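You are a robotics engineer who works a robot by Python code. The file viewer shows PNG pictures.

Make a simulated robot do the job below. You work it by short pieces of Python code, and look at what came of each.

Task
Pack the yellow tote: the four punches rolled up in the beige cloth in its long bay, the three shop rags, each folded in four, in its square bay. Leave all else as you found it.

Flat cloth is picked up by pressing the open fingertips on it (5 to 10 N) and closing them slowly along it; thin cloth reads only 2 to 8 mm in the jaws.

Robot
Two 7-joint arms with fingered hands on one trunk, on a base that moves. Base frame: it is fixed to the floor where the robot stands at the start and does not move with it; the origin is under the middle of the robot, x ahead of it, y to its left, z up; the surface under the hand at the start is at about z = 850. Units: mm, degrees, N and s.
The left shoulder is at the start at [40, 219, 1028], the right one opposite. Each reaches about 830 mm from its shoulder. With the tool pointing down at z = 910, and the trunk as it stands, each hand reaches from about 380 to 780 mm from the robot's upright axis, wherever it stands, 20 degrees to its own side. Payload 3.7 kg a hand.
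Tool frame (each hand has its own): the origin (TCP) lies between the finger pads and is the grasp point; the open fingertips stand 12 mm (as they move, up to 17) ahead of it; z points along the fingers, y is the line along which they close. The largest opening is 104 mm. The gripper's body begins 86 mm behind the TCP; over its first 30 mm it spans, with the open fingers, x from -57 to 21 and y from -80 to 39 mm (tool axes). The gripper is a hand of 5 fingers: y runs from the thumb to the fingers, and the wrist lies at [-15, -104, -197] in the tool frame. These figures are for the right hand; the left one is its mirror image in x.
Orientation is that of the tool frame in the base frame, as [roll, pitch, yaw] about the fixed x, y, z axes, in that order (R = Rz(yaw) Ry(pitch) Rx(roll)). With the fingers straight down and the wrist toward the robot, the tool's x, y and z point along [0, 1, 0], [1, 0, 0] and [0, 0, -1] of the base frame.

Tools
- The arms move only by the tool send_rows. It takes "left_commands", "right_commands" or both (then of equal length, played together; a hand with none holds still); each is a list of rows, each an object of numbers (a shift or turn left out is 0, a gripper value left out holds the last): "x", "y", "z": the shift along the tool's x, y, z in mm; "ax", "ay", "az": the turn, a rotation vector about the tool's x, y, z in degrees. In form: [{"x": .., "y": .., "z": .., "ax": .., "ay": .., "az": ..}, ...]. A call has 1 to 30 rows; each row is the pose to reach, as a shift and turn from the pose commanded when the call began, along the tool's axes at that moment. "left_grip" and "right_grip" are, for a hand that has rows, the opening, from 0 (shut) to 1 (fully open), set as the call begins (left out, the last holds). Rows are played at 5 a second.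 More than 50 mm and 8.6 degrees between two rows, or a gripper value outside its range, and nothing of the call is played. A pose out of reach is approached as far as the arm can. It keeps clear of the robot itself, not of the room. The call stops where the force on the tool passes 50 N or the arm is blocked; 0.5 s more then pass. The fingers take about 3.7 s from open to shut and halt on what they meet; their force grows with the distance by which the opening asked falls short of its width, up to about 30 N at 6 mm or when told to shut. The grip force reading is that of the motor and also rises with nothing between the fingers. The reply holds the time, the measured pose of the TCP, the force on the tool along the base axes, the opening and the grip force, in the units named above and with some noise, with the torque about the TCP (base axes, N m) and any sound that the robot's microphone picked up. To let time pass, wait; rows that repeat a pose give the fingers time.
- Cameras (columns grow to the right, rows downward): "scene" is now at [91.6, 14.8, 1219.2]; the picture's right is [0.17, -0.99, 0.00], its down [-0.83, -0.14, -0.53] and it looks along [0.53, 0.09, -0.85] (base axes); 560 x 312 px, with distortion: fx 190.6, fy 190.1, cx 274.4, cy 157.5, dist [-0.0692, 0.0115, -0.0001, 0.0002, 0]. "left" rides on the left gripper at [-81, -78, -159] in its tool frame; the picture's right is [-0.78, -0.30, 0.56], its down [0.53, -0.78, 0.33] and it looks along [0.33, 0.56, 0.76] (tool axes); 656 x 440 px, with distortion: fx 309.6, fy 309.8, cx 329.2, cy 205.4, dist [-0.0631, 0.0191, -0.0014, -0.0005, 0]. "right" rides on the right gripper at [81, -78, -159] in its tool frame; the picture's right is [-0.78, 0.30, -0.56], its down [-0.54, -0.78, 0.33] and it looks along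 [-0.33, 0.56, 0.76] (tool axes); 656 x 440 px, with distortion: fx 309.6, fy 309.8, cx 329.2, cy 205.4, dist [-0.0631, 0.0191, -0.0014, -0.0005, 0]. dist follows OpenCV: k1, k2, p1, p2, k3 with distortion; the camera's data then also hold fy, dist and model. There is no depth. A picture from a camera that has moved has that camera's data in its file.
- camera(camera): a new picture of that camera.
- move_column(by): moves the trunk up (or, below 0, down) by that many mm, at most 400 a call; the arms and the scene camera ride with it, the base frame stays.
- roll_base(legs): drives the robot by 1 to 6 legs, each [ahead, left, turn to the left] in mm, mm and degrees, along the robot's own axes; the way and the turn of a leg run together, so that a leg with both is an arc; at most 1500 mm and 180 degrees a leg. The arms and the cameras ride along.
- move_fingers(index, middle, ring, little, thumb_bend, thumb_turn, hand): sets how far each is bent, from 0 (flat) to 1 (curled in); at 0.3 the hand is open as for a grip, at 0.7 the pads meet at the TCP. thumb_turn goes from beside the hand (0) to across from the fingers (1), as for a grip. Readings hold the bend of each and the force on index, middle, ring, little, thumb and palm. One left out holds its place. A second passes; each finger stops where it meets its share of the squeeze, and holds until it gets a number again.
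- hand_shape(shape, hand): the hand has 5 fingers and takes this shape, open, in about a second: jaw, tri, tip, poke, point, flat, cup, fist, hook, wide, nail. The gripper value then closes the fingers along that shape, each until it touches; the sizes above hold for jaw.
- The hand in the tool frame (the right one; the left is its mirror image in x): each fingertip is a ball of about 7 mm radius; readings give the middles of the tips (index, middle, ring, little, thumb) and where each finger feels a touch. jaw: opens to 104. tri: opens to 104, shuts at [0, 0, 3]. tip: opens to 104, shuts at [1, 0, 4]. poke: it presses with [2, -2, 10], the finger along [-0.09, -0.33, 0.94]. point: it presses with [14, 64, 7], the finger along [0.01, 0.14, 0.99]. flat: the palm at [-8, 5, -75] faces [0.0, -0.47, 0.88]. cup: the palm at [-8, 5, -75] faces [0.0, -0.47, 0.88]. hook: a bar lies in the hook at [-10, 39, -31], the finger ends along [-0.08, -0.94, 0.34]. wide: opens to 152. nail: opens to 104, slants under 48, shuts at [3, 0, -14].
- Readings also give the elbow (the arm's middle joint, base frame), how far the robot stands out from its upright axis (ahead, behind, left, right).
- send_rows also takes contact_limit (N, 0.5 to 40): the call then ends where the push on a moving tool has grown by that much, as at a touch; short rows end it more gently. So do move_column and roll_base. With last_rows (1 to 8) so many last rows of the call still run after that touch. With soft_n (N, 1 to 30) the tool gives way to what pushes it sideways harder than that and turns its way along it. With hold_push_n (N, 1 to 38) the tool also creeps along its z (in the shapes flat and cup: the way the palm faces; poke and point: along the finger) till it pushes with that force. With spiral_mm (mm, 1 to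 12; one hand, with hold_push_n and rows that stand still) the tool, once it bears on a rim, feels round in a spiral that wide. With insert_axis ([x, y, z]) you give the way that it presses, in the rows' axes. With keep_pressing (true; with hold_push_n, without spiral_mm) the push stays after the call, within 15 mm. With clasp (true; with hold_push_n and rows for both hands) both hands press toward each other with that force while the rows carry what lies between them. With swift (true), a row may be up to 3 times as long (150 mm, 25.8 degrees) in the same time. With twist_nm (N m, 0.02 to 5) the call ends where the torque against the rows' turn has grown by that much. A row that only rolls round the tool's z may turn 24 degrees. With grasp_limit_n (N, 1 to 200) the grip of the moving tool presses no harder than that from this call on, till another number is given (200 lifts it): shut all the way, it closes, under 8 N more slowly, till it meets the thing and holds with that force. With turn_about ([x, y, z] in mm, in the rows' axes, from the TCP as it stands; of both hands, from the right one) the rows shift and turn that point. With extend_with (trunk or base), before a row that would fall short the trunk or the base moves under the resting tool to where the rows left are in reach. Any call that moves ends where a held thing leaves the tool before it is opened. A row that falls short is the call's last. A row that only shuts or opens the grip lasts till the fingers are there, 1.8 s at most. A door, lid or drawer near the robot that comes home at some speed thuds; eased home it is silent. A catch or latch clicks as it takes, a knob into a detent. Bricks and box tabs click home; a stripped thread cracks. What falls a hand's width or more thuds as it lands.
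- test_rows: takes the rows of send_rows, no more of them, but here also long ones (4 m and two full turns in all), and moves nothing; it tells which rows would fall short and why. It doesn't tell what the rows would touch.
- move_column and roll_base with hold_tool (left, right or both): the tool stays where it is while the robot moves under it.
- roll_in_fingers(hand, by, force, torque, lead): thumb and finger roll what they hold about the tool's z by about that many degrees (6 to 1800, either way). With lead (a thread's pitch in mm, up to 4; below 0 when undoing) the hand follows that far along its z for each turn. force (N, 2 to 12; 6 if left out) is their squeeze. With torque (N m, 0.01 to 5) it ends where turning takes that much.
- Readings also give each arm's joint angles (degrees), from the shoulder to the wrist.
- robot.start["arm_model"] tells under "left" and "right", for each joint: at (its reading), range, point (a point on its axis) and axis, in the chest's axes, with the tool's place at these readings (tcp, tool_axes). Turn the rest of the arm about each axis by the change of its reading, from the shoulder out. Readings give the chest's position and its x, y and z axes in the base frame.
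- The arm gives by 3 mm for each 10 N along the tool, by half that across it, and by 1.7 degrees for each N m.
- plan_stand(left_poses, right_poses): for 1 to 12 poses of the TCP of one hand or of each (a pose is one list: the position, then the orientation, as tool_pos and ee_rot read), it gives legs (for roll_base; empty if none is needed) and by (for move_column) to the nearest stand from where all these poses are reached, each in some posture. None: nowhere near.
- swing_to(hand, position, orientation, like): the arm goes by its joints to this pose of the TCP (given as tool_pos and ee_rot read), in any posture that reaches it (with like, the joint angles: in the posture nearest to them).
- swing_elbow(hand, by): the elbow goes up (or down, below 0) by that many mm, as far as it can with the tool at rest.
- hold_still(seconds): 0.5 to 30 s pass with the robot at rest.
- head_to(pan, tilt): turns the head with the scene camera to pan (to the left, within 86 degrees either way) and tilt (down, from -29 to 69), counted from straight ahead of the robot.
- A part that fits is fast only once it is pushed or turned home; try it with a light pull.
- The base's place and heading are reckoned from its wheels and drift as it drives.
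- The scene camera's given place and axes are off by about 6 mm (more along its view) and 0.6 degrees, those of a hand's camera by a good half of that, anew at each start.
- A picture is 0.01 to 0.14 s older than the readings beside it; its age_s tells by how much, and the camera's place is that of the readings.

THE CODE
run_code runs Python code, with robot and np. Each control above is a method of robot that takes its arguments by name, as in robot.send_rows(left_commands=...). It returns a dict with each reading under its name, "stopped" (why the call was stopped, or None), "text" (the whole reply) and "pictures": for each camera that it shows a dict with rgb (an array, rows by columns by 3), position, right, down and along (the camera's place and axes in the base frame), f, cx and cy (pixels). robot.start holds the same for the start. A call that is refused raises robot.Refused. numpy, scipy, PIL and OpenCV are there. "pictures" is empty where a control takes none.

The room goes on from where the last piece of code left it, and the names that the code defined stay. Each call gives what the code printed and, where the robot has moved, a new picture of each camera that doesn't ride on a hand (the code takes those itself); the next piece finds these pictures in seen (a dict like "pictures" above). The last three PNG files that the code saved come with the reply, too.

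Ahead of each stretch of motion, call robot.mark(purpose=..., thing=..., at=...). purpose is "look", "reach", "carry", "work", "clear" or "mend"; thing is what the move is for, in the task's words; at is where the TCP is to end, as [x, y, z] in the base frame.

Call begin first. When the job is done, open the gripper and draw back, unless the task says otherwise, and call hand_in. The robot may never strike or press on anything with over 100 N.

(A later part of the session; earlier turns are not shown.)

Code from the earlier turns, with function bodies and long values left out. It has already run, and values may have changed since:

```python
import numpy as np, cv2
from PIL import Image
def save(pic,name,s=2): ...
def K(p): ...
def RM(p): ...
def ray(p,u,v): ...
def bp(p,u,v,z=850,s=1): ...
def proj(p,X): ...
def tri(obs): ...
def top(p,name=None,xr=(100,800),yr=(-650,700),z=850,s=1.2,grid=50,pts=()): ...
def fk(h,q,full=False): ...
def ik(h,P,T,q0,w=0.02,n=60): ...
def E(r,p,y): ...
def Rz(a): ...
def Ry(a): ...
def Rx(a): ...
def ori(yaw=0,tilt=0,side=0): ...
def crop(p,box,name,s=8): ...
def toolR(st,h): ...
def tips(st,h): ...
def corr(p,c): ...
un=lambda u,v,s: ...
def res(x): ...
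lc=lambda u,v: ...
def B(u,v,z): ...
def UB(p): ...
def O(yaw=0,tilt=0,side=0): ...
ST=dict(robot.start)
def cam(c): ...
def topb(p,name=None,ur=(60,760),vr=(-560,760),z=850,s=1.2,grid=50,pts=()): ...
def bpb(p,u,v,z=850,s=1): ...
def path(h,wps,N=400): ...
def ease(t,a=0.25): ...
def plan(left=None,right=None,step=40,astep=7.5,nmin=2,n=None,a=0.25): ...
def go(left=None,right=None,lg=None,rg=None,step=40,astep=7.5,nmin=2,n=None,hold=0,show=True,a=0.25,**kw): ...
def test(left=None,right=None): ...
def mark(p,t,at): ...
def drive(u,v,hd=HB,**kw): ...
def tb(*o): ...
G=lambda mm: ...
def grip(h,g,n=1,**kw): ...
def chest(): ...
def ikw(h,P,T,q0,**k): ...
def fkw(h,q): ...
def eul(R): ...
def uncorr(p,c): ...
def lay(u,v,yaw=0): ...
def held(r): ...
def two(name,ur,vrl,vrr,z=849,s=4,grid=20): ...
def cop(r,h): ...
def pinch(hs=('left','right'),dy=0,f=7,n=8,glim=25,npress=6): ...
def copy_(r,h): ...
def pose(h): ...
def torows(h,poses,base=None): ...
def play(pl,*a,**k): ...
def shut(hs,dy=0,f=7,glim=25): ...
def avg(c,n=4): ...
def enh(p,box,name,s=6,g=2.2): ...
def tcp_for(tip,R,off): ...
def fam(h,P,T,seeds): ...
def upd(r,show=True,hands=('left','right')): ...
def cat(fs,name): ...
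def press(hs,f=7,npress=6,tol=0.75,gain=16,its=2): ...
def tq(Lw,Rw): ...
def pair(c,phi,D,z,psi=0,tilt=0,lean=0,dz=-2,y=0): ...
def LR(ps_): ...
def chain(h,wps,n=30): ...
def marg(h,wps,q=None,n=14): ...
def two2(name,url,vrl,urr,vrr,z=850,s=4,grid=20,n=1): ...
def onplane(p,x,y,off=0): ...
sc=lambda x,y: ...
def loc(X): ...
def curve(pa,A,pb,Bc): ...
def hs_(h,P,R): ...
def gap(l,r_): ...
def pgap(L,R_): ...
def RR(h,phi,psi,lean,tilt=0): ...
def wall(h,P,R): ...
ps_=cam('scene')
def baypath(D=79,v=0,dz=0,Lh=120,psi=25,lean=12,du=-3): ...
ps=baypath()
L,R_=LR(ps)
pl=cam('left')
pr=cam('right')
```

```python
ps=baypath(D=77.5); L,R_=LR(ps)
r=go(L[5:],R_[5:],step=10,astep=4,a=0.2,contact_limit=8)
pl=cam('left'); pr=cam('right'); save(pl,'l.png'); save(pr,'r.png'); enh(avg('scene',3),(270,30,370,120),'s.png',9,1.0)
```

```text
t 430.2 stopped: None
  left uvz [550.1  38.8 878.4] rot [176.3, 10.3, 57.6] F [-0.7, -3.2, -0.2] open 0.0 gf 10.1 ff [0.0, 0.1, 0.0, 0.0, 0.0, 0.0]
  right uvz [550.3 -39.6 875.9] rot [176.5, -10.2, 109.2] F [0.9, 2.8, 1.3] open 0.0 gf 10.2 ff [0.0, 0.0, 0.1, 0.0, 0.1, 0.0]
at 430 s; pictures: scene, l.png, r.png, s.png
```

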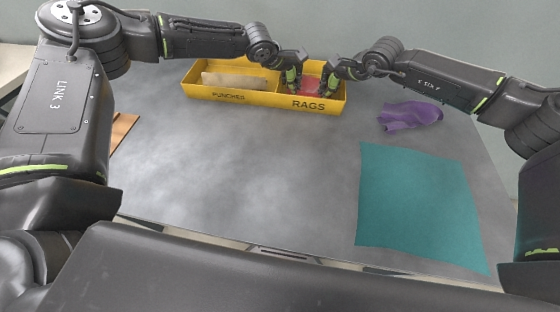

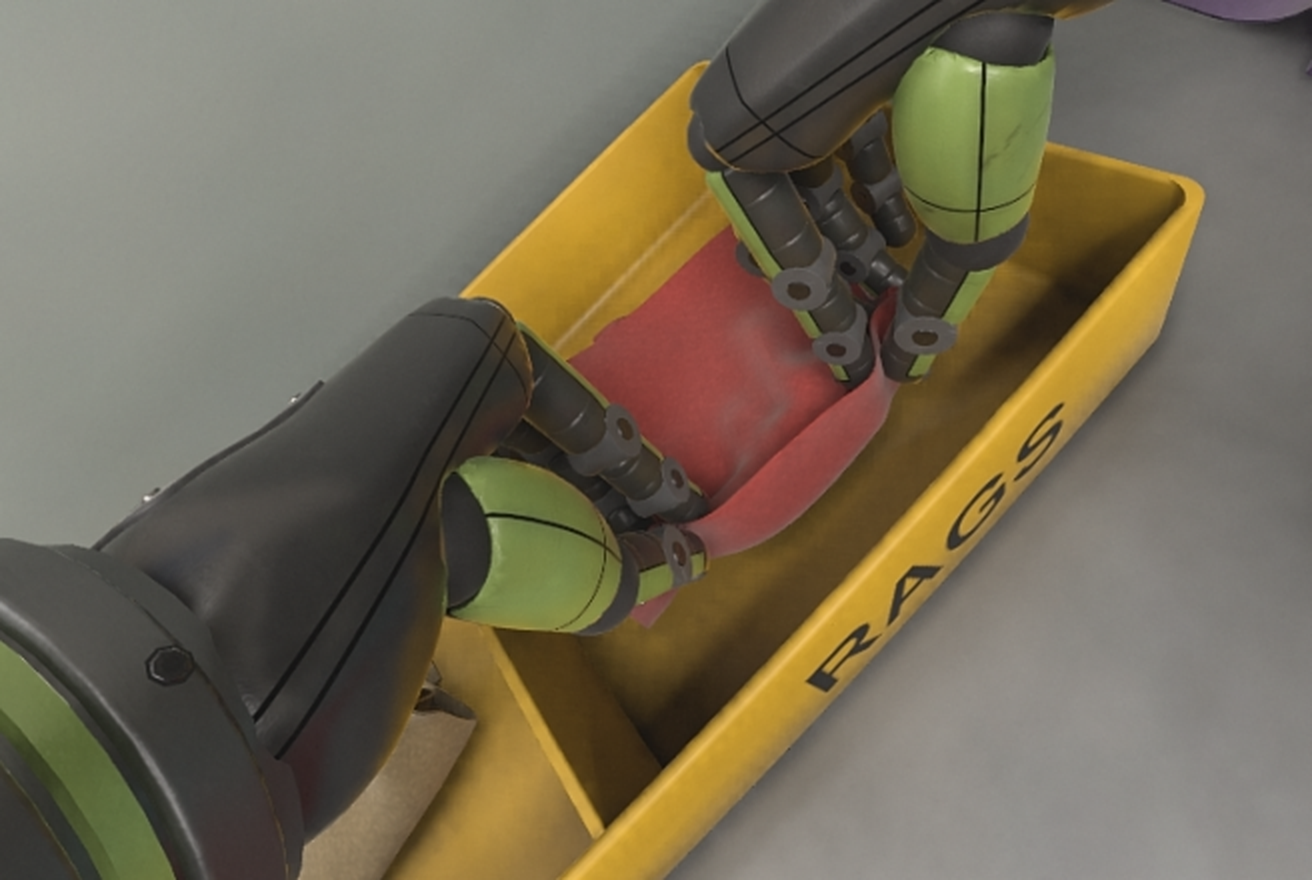

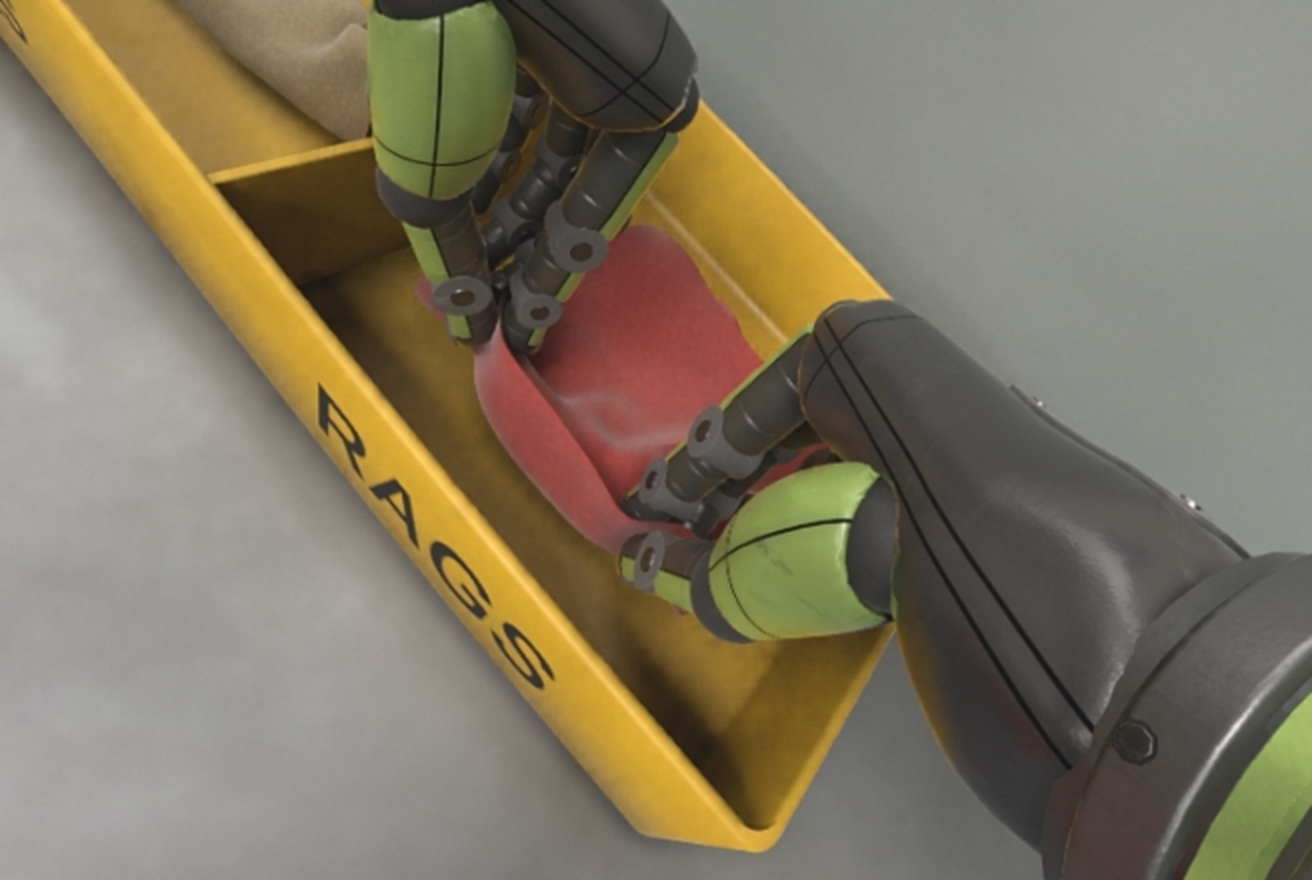

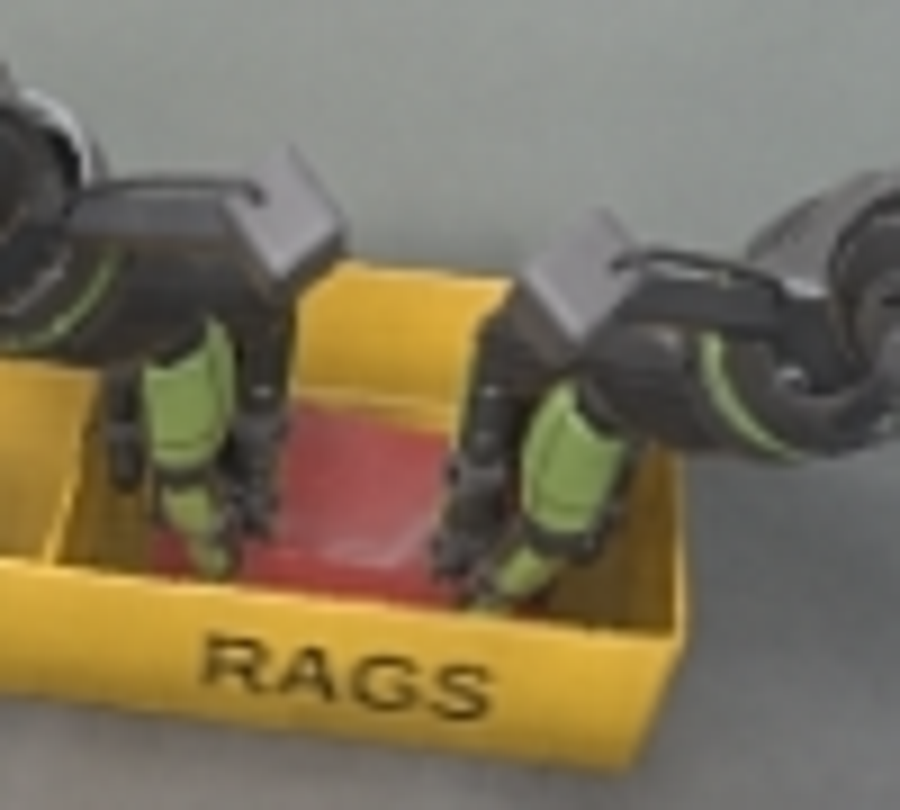

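```python
ps=[pair((547,0),0,77.5,878,25,1,12),pair((540,0),0,78,886,25,-3,12),pair((537,0),0,79,905,25,-3,12)]
L,R_=LR(ps); print(pgap(L,R_))
mark('clear','red shop rag',B(537,-40,1000))
r=go(L,R_,lg=G(20),rg=G(20),n=8,contact_limit=8)
pl=cam('left'); pr=cam('right'); save(pl,'l.png'); save(pr,'r.png')
```

```text
(17.9, 0, 0)
t 433.3 stopped: None
  left uvz [537.6  40.7 904.7] rot [-177.2, 12.8, 59.1] F [0.2, 0.3, -0.6] open 22.4 gf 0.0 ff [0.1, 0.1, 0.0, 0.0, 0.0, 0.0]
  right uvz [537.4 -40.  903.1] rot [-177.4, -13.3, 107.5] F [0.1, -0.5, 0.2] open 21.3 gf 0.0 ff [0.0, 0.0, 0.0, 0.0, 0.0, 0.0]
at 433 s; pictures: scene, l.png, r.png
```

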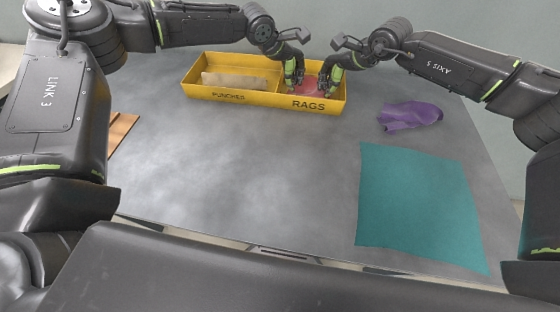

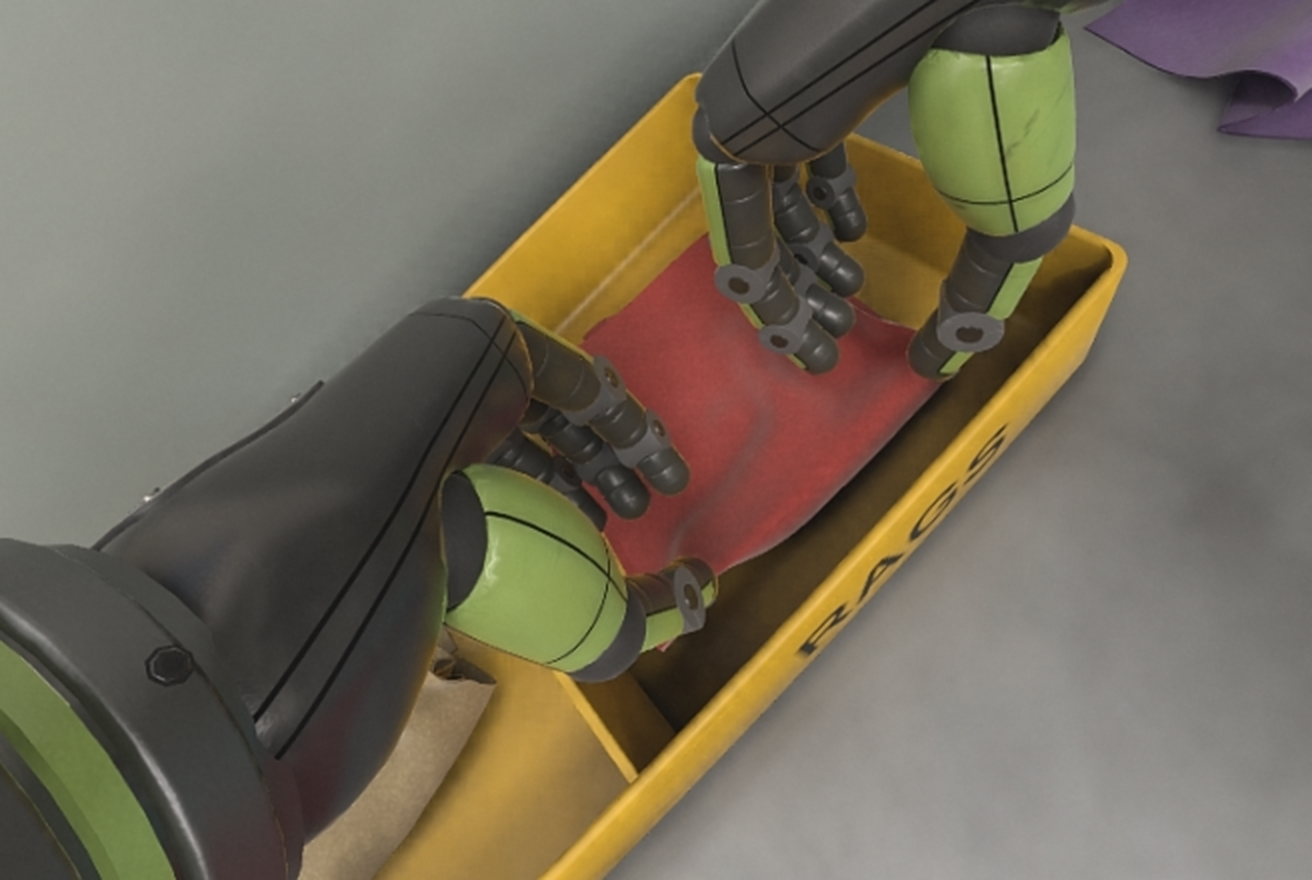

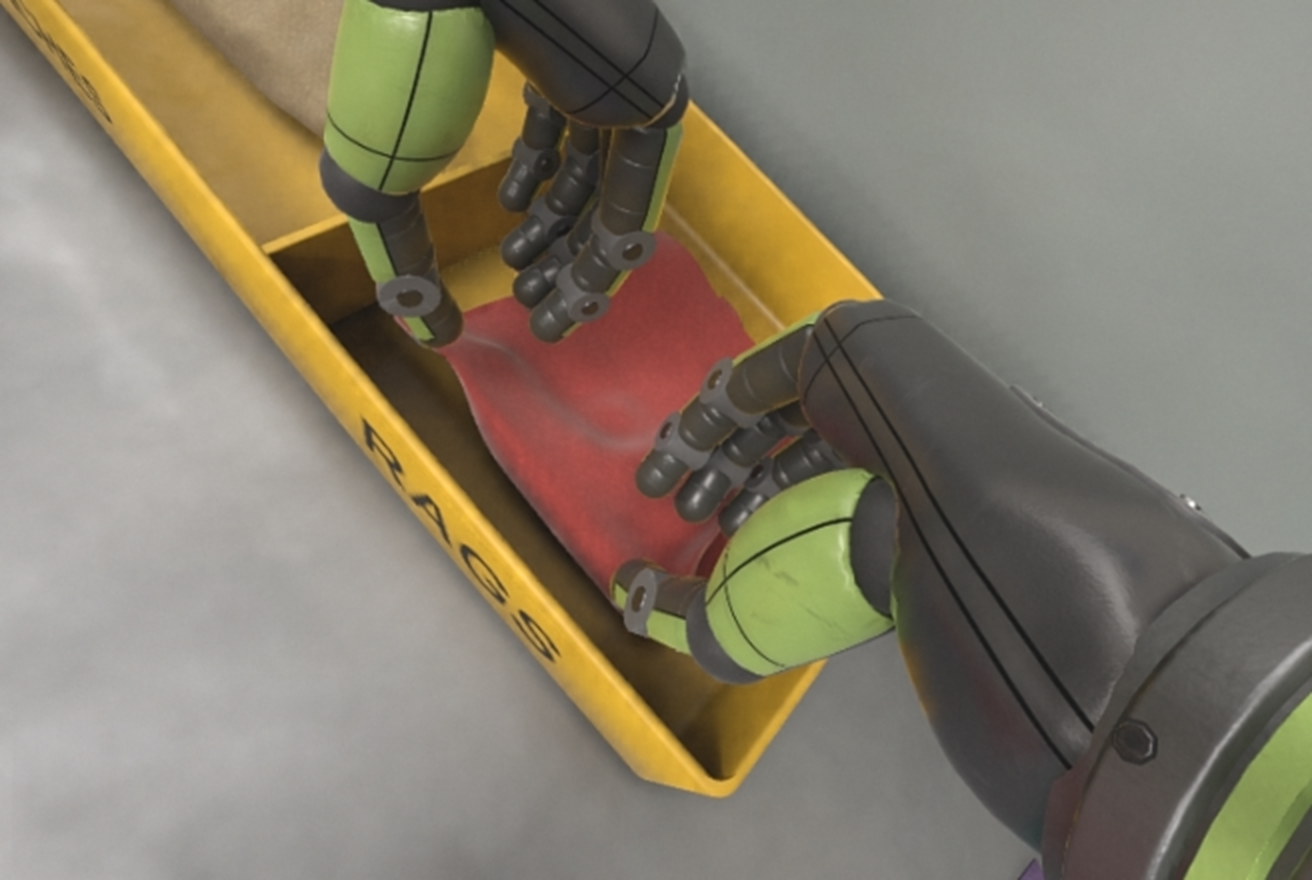

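```python
ps=[pair((535,0),0,84,945,23,-2,11),pair((505,3),-2,160,985,10,0,5),pair((470,7),-4.9,238,990,0,0,0)]
L,R_=LR(ps); print(pgap(L,R_),tq(L,R_))
mark('clear','red shop rag',R_[-1][0])
r=go(L,R_,lg=G(50),rg=G(50),step=25,astep=6)
pl=avg('left',3); pr=avg('right',3); ps_=avg('scene',3)
topb(pl,'_l.png',ur=(480,720),vr=(-120,120),z=857,s=3,grid=20); topb(pr,'_r.png',ur=(480,720),vr=(-120,120),z=857,s=3,grid=20); cat(['_l.png','_r.png'],'t.png')
save(pr,'r.png'); save(pl,'l.png')
```

```text
(5.0, 0, 0) every row is in reach
t 436.0 stopped: None
  left uvz [479.9 126.8 989.1] rot [-179.8, 0.2, 78.5] F [-0.3, -0.5, -0.3] open 50.4 gf 0.0 ff [0.0, 0.0, 0.0, 0.0, 0.0, 0.0]
  right uvz [ 460.5 -111.7  987.6] rot [179.8, 0.3, 78.3] F [-0.2, 0.0, 0.0] open 49.6 gf 0.1 ff [0.0, 0.1, 0.0, 0.1, 0.1, 0.0]
at 436 s; pictures: scene, t.png, r.png, l.png
```

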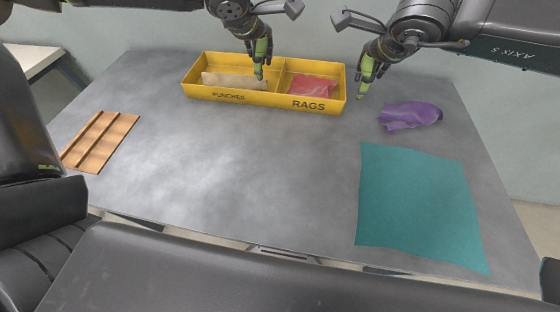

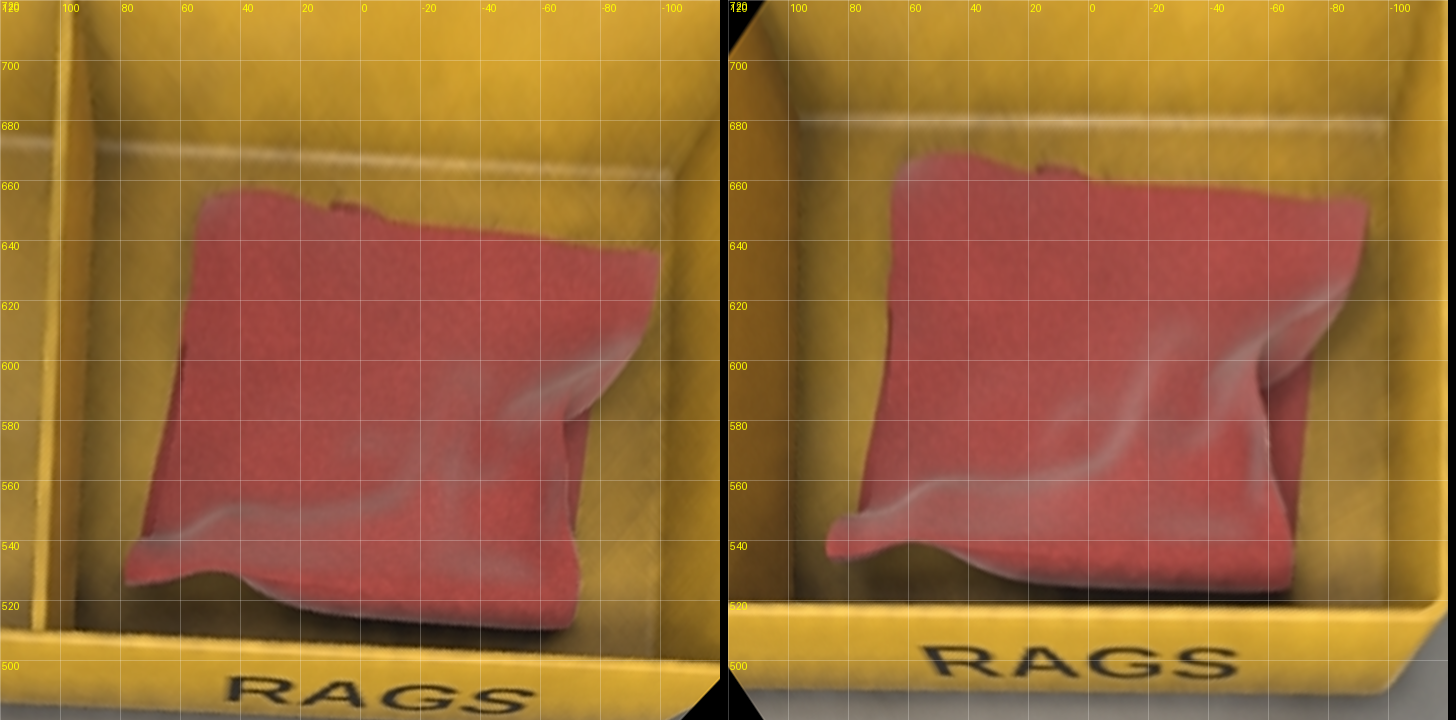

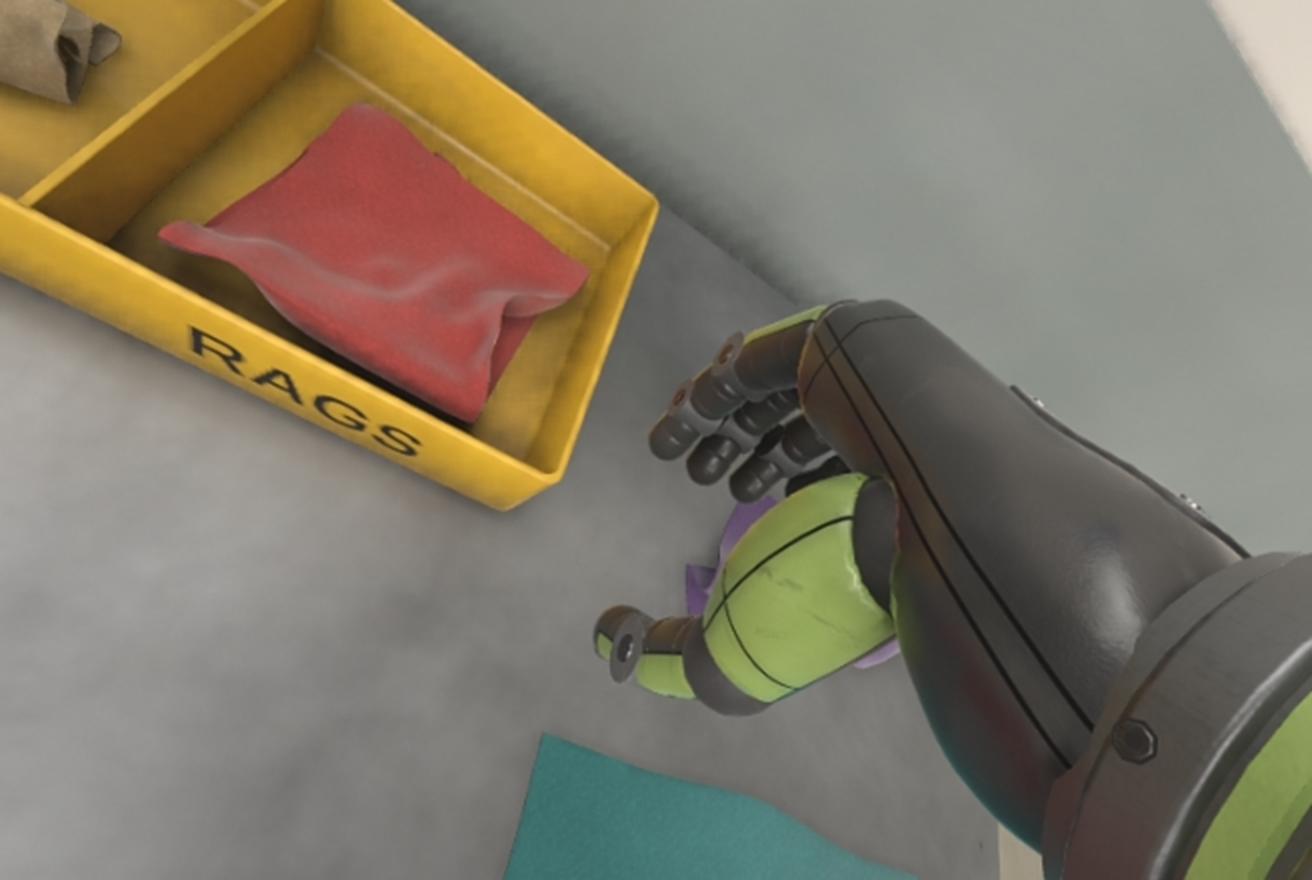

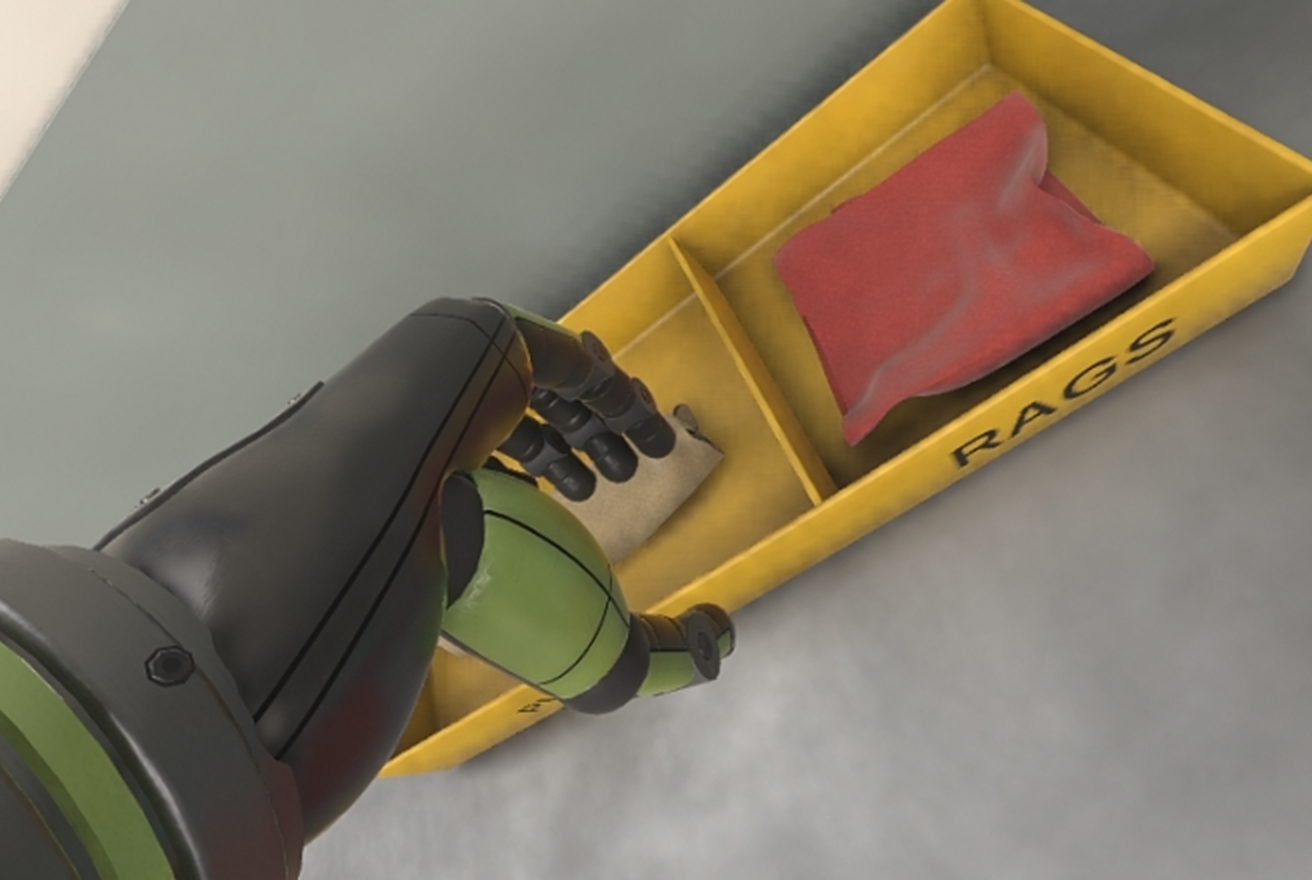

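```python
for nm,a,b in (('NL',(852,443),(163,235)),('NR',(1153,265),(478,420)),('FL',(778,262),(360,104)),('FR',(1017,92),(586,270)),('floor FR',(990,66),(612,248)),('rim div near',(818,505),(22,203)),('notch',(833,210),(438,153)),('pleat',(1047,172),(506,298))):
    print(nm,tb((pl,*a,2),(pr,*b,2)))
enh(pr,(70,40,310,225),'r.png',5,1.8); enh(pl,(375,35,590,235),'l.png',5,1.8)
```

```text
NL (array([515.7,  73.9, 888.9]), [3.5, 3.5])
NR (array([509.6, -63.3, 879.6]), [6.0, 6.0])
FL (array([618.4,  50.1, 897.8]), [4.5, 4.5])
FR (array([599.7, -76.7, 906.3]), [5.3, 5.3])
floor FR (array([634.9, -87.9, 893.5]), [6.3, 6.3])
rim div near (array([489. ,  96.2, 917.2]), [2.7, 2.7])
notch (array([628.9,  11.9, 889.1]), [4.0, 4.0])
pleat (array([539.8, -44.7, 932.2]), [4.8, 4.8])
at 436 s; pictures: r.png, l.png
```

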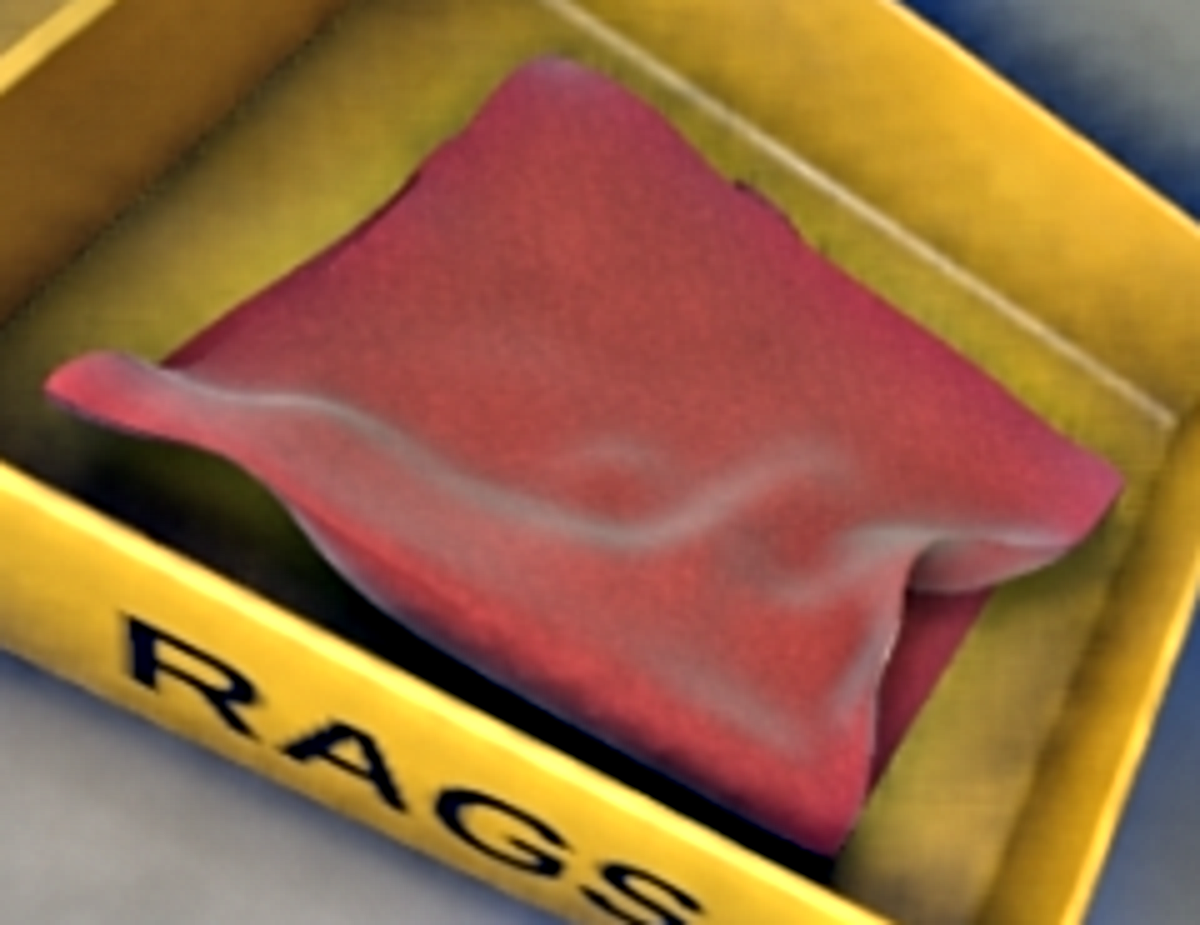

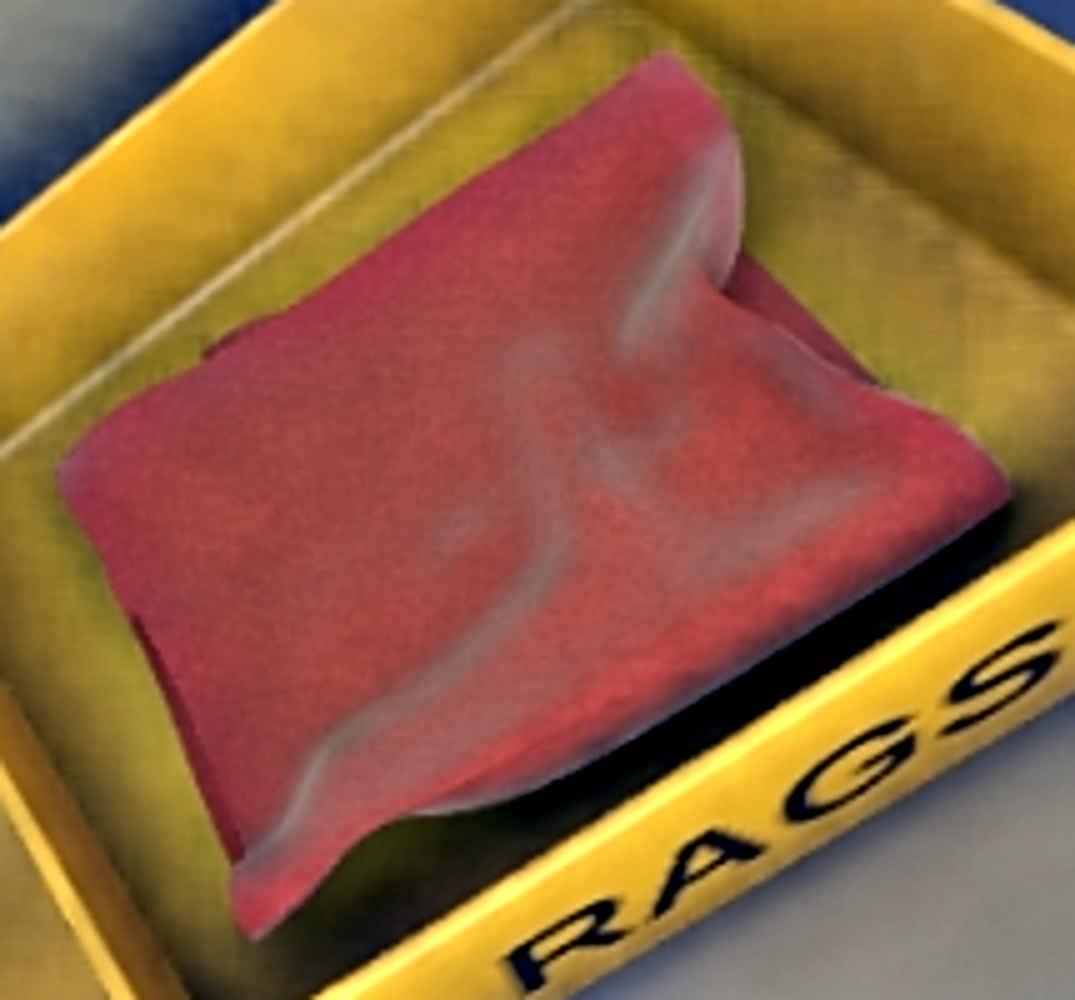

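```python
bu,bv=UB(ST['robot x, y, heading'][:2]+[0])[:2]
def virt(ps,base):
    off=B(bu-base[0],bv-base[1],0)-B(0,0,0)
    return [((l[0]+off,l[1]),(r_[0]+off,r_[1])) for l,r_ in ps]
def laypath(C,phi,D,dz=0): return [pair(C,phi,D,z+dz,0,25,y=y) for y,z in ((95,1000),(74,966),(48,955),(12,945),(-36,907),(-73,873))]
for base in ((-202,-130),(-215,-150)):
    C=(base[0]+507,base[1]+36)
    ps=[pair((252,-284),-4.9,238,900),pair((252,-284),-4.9,238,860),pair((260,-275),-3,234,1000,0,10)]+laypath(C,28,234)
    print(base,tq(*LR(virt(ps,base))))
ps_=avg('scene',4); topb(ps_,'s.png',ur=(60,700),vr=(-540,-60),s=1.8,grid=20)
```

```text
(-202, -130) every row is in reach
(-215, -150) every row is in reach
at 436 s; pictures: scene, s.png
```

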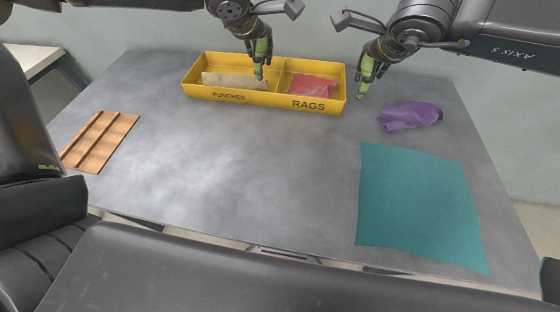

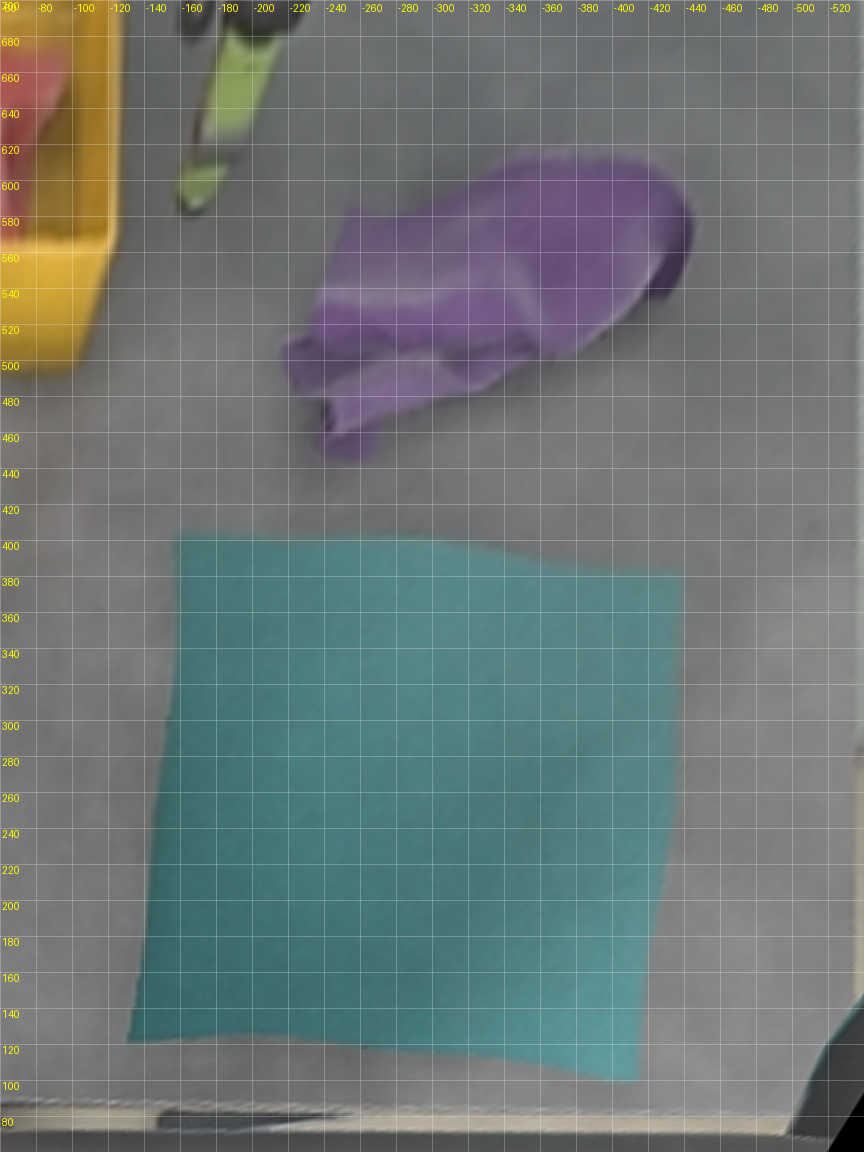

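```python
tgt=pair((252,-284),-4.9,238,900)
mark('reach','teal shop rag',tgt[1][0])
drive(-202,-130)
pl0=avg('left',2); pr0=avg('right',2)
l,r_=tgt; l=(l[0]+B(-5,-7,0)-B(0,0,0),l[1])
r=go([l],[r_],step=28)
pl=avg('left',2); pr=avg('right',2)
pts=[UB(t) for h in ('left','right') for t in tips(ST,h)[[0,1,2,4]]]
topb(pl,'_l.png',ur=(80,430),vr=(-460,-110),z=850,s=2,grid=20,pts=pts); topb(pr,'_r.png',ur=(80,430),vr=(-460,-110),z=850,s=2,grid=20,pts=pts); cat(['_l.png','_r.png'],'t.png')
topb(pl0,'_l.png',ur=(80,430),vr=(-460,-110),z=850,s=2,grid=20,pts=pts); topb(pr0,'_r.png',ur=(80,430),vr=(-460,-110),z=850,s=2,grid=20,pts=pts); cat(['_l.png','_r.png'],'t0.png')
ps_=avg('scene',3); topb(ps_,'s.png',ur=(80,430),vr=(-460,-110),s=2,grid=20,pts=pts)
```

```text
t 438.2 stopped: None
  left uvz [324.6 -14.5 989.4] rot [-179.8, 0.2, 78.1] F [-0.4, 0.0, -0.4] open 50.4 gf 0.1 ff [0.0, 0.0, 0.1, 0.0, 0.0, 0.0]
  right uvz [ 303.3 -252.8  987.9] rot [179.9, 0.1, 78.1] F [-0.1, -0.2, 0.3] open 49.6 gf 0.1 ff [0.0, 0.1, 0.0, 0.0, 0.0, 0.0]
base [-207.  -133.2    0. ] -6.8
t 441.2 stopped: None
  left uvz [ 257.3 -172.9  900. ] rot [-179.8, -0.1, 78.5] F [-0.3, -0.2, -0.4] open 50.4 gf 0.2 ff [0.1, 0.0, 0.0, 0.1, 0.0, 0.0]
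  right uvz [ 242.3 -402.7  897.9] rot [-180.0, 0.0, 78.1] F [-0.1, -0.3, 0.2] open 49.6 gf 0.0 ff [0.1, 0.0, 0.0, 0.1, 0.1, 0.1]
at 441 s; pictures: scene, t.png, t0.png, s.png
```

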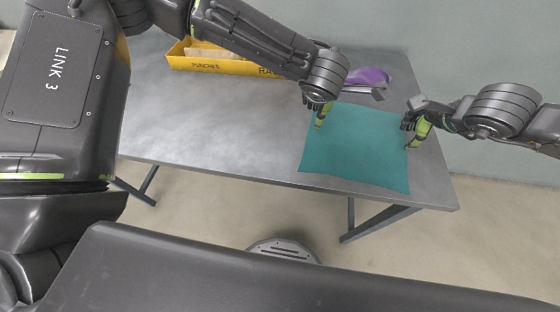

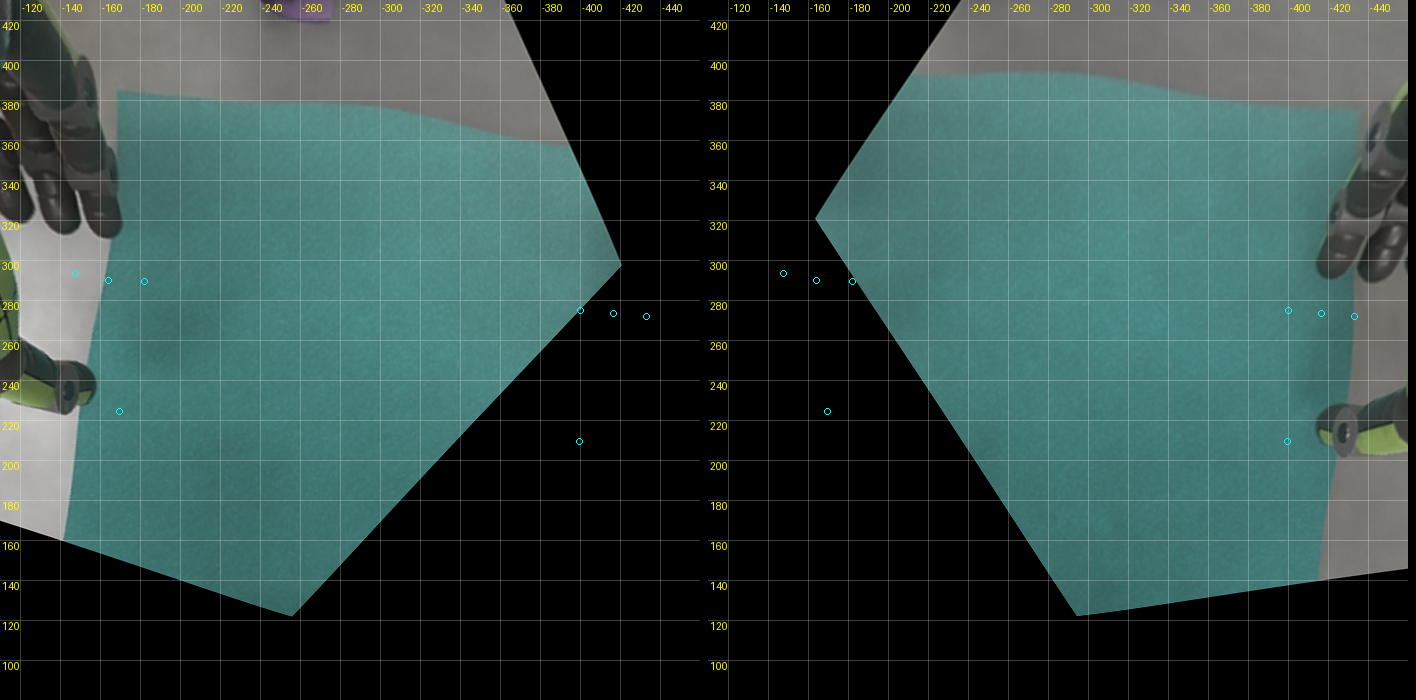

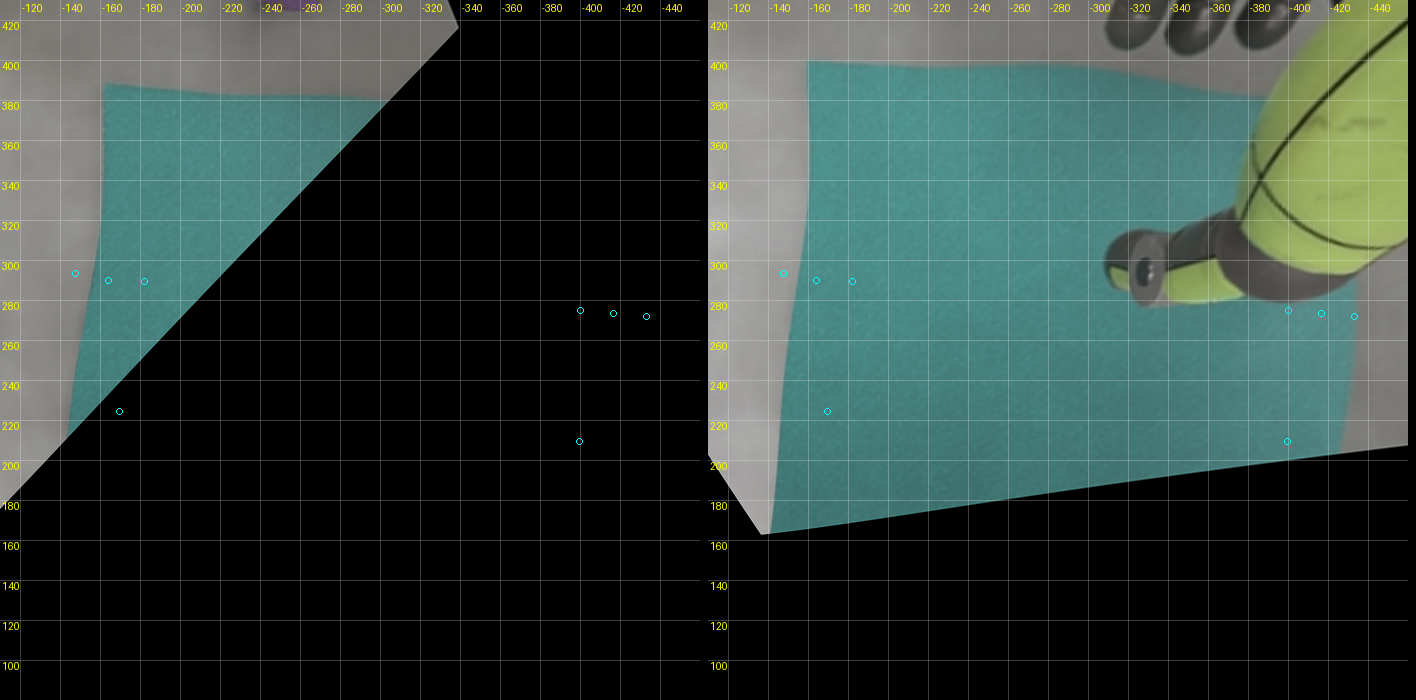

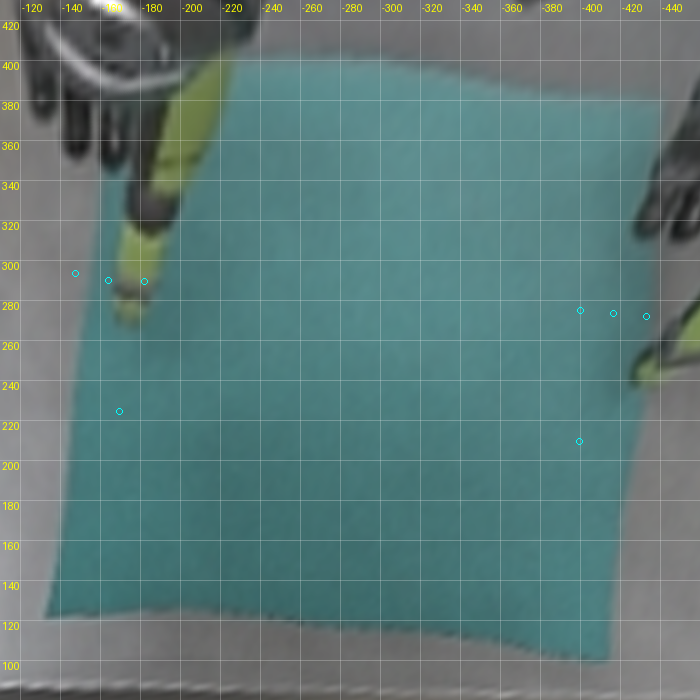

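```python
ps_=avg('scene',6)
zt=896
topb(ps_,'_l.png',ur=(180,340),vr=(-230,-100),z=zt,s=5,grid=10,pts=pts); topb(ps_,'_r.png',ur=(180,340),vr=(-470,-340),z=zt-2,s=5,grid=10,pts=pts); cat(['_l.png','_r.png'],'t.png')
save(pl,'l.png'); save(pr,'r.png')
for h,p in (('left',pl),('right',pr)):
    im=Image.open(h[0]+'.png'); 
    from PIL import ImageDraw
    d=ImageDraw.Draw(im)
    for hh in ('left','right'):
        for t in tips(ST,hh):
            try:
                x,y=np.ravel(proj(p,t))[:2]*2; d.ellipse([x-5,y-5,x+5,y+5],outline='red')
            except Exception as e: print(e)
    im.save(h[0]+'.png')
```

```text
at 441 s; pictures: t.png, l.png, r.png
```

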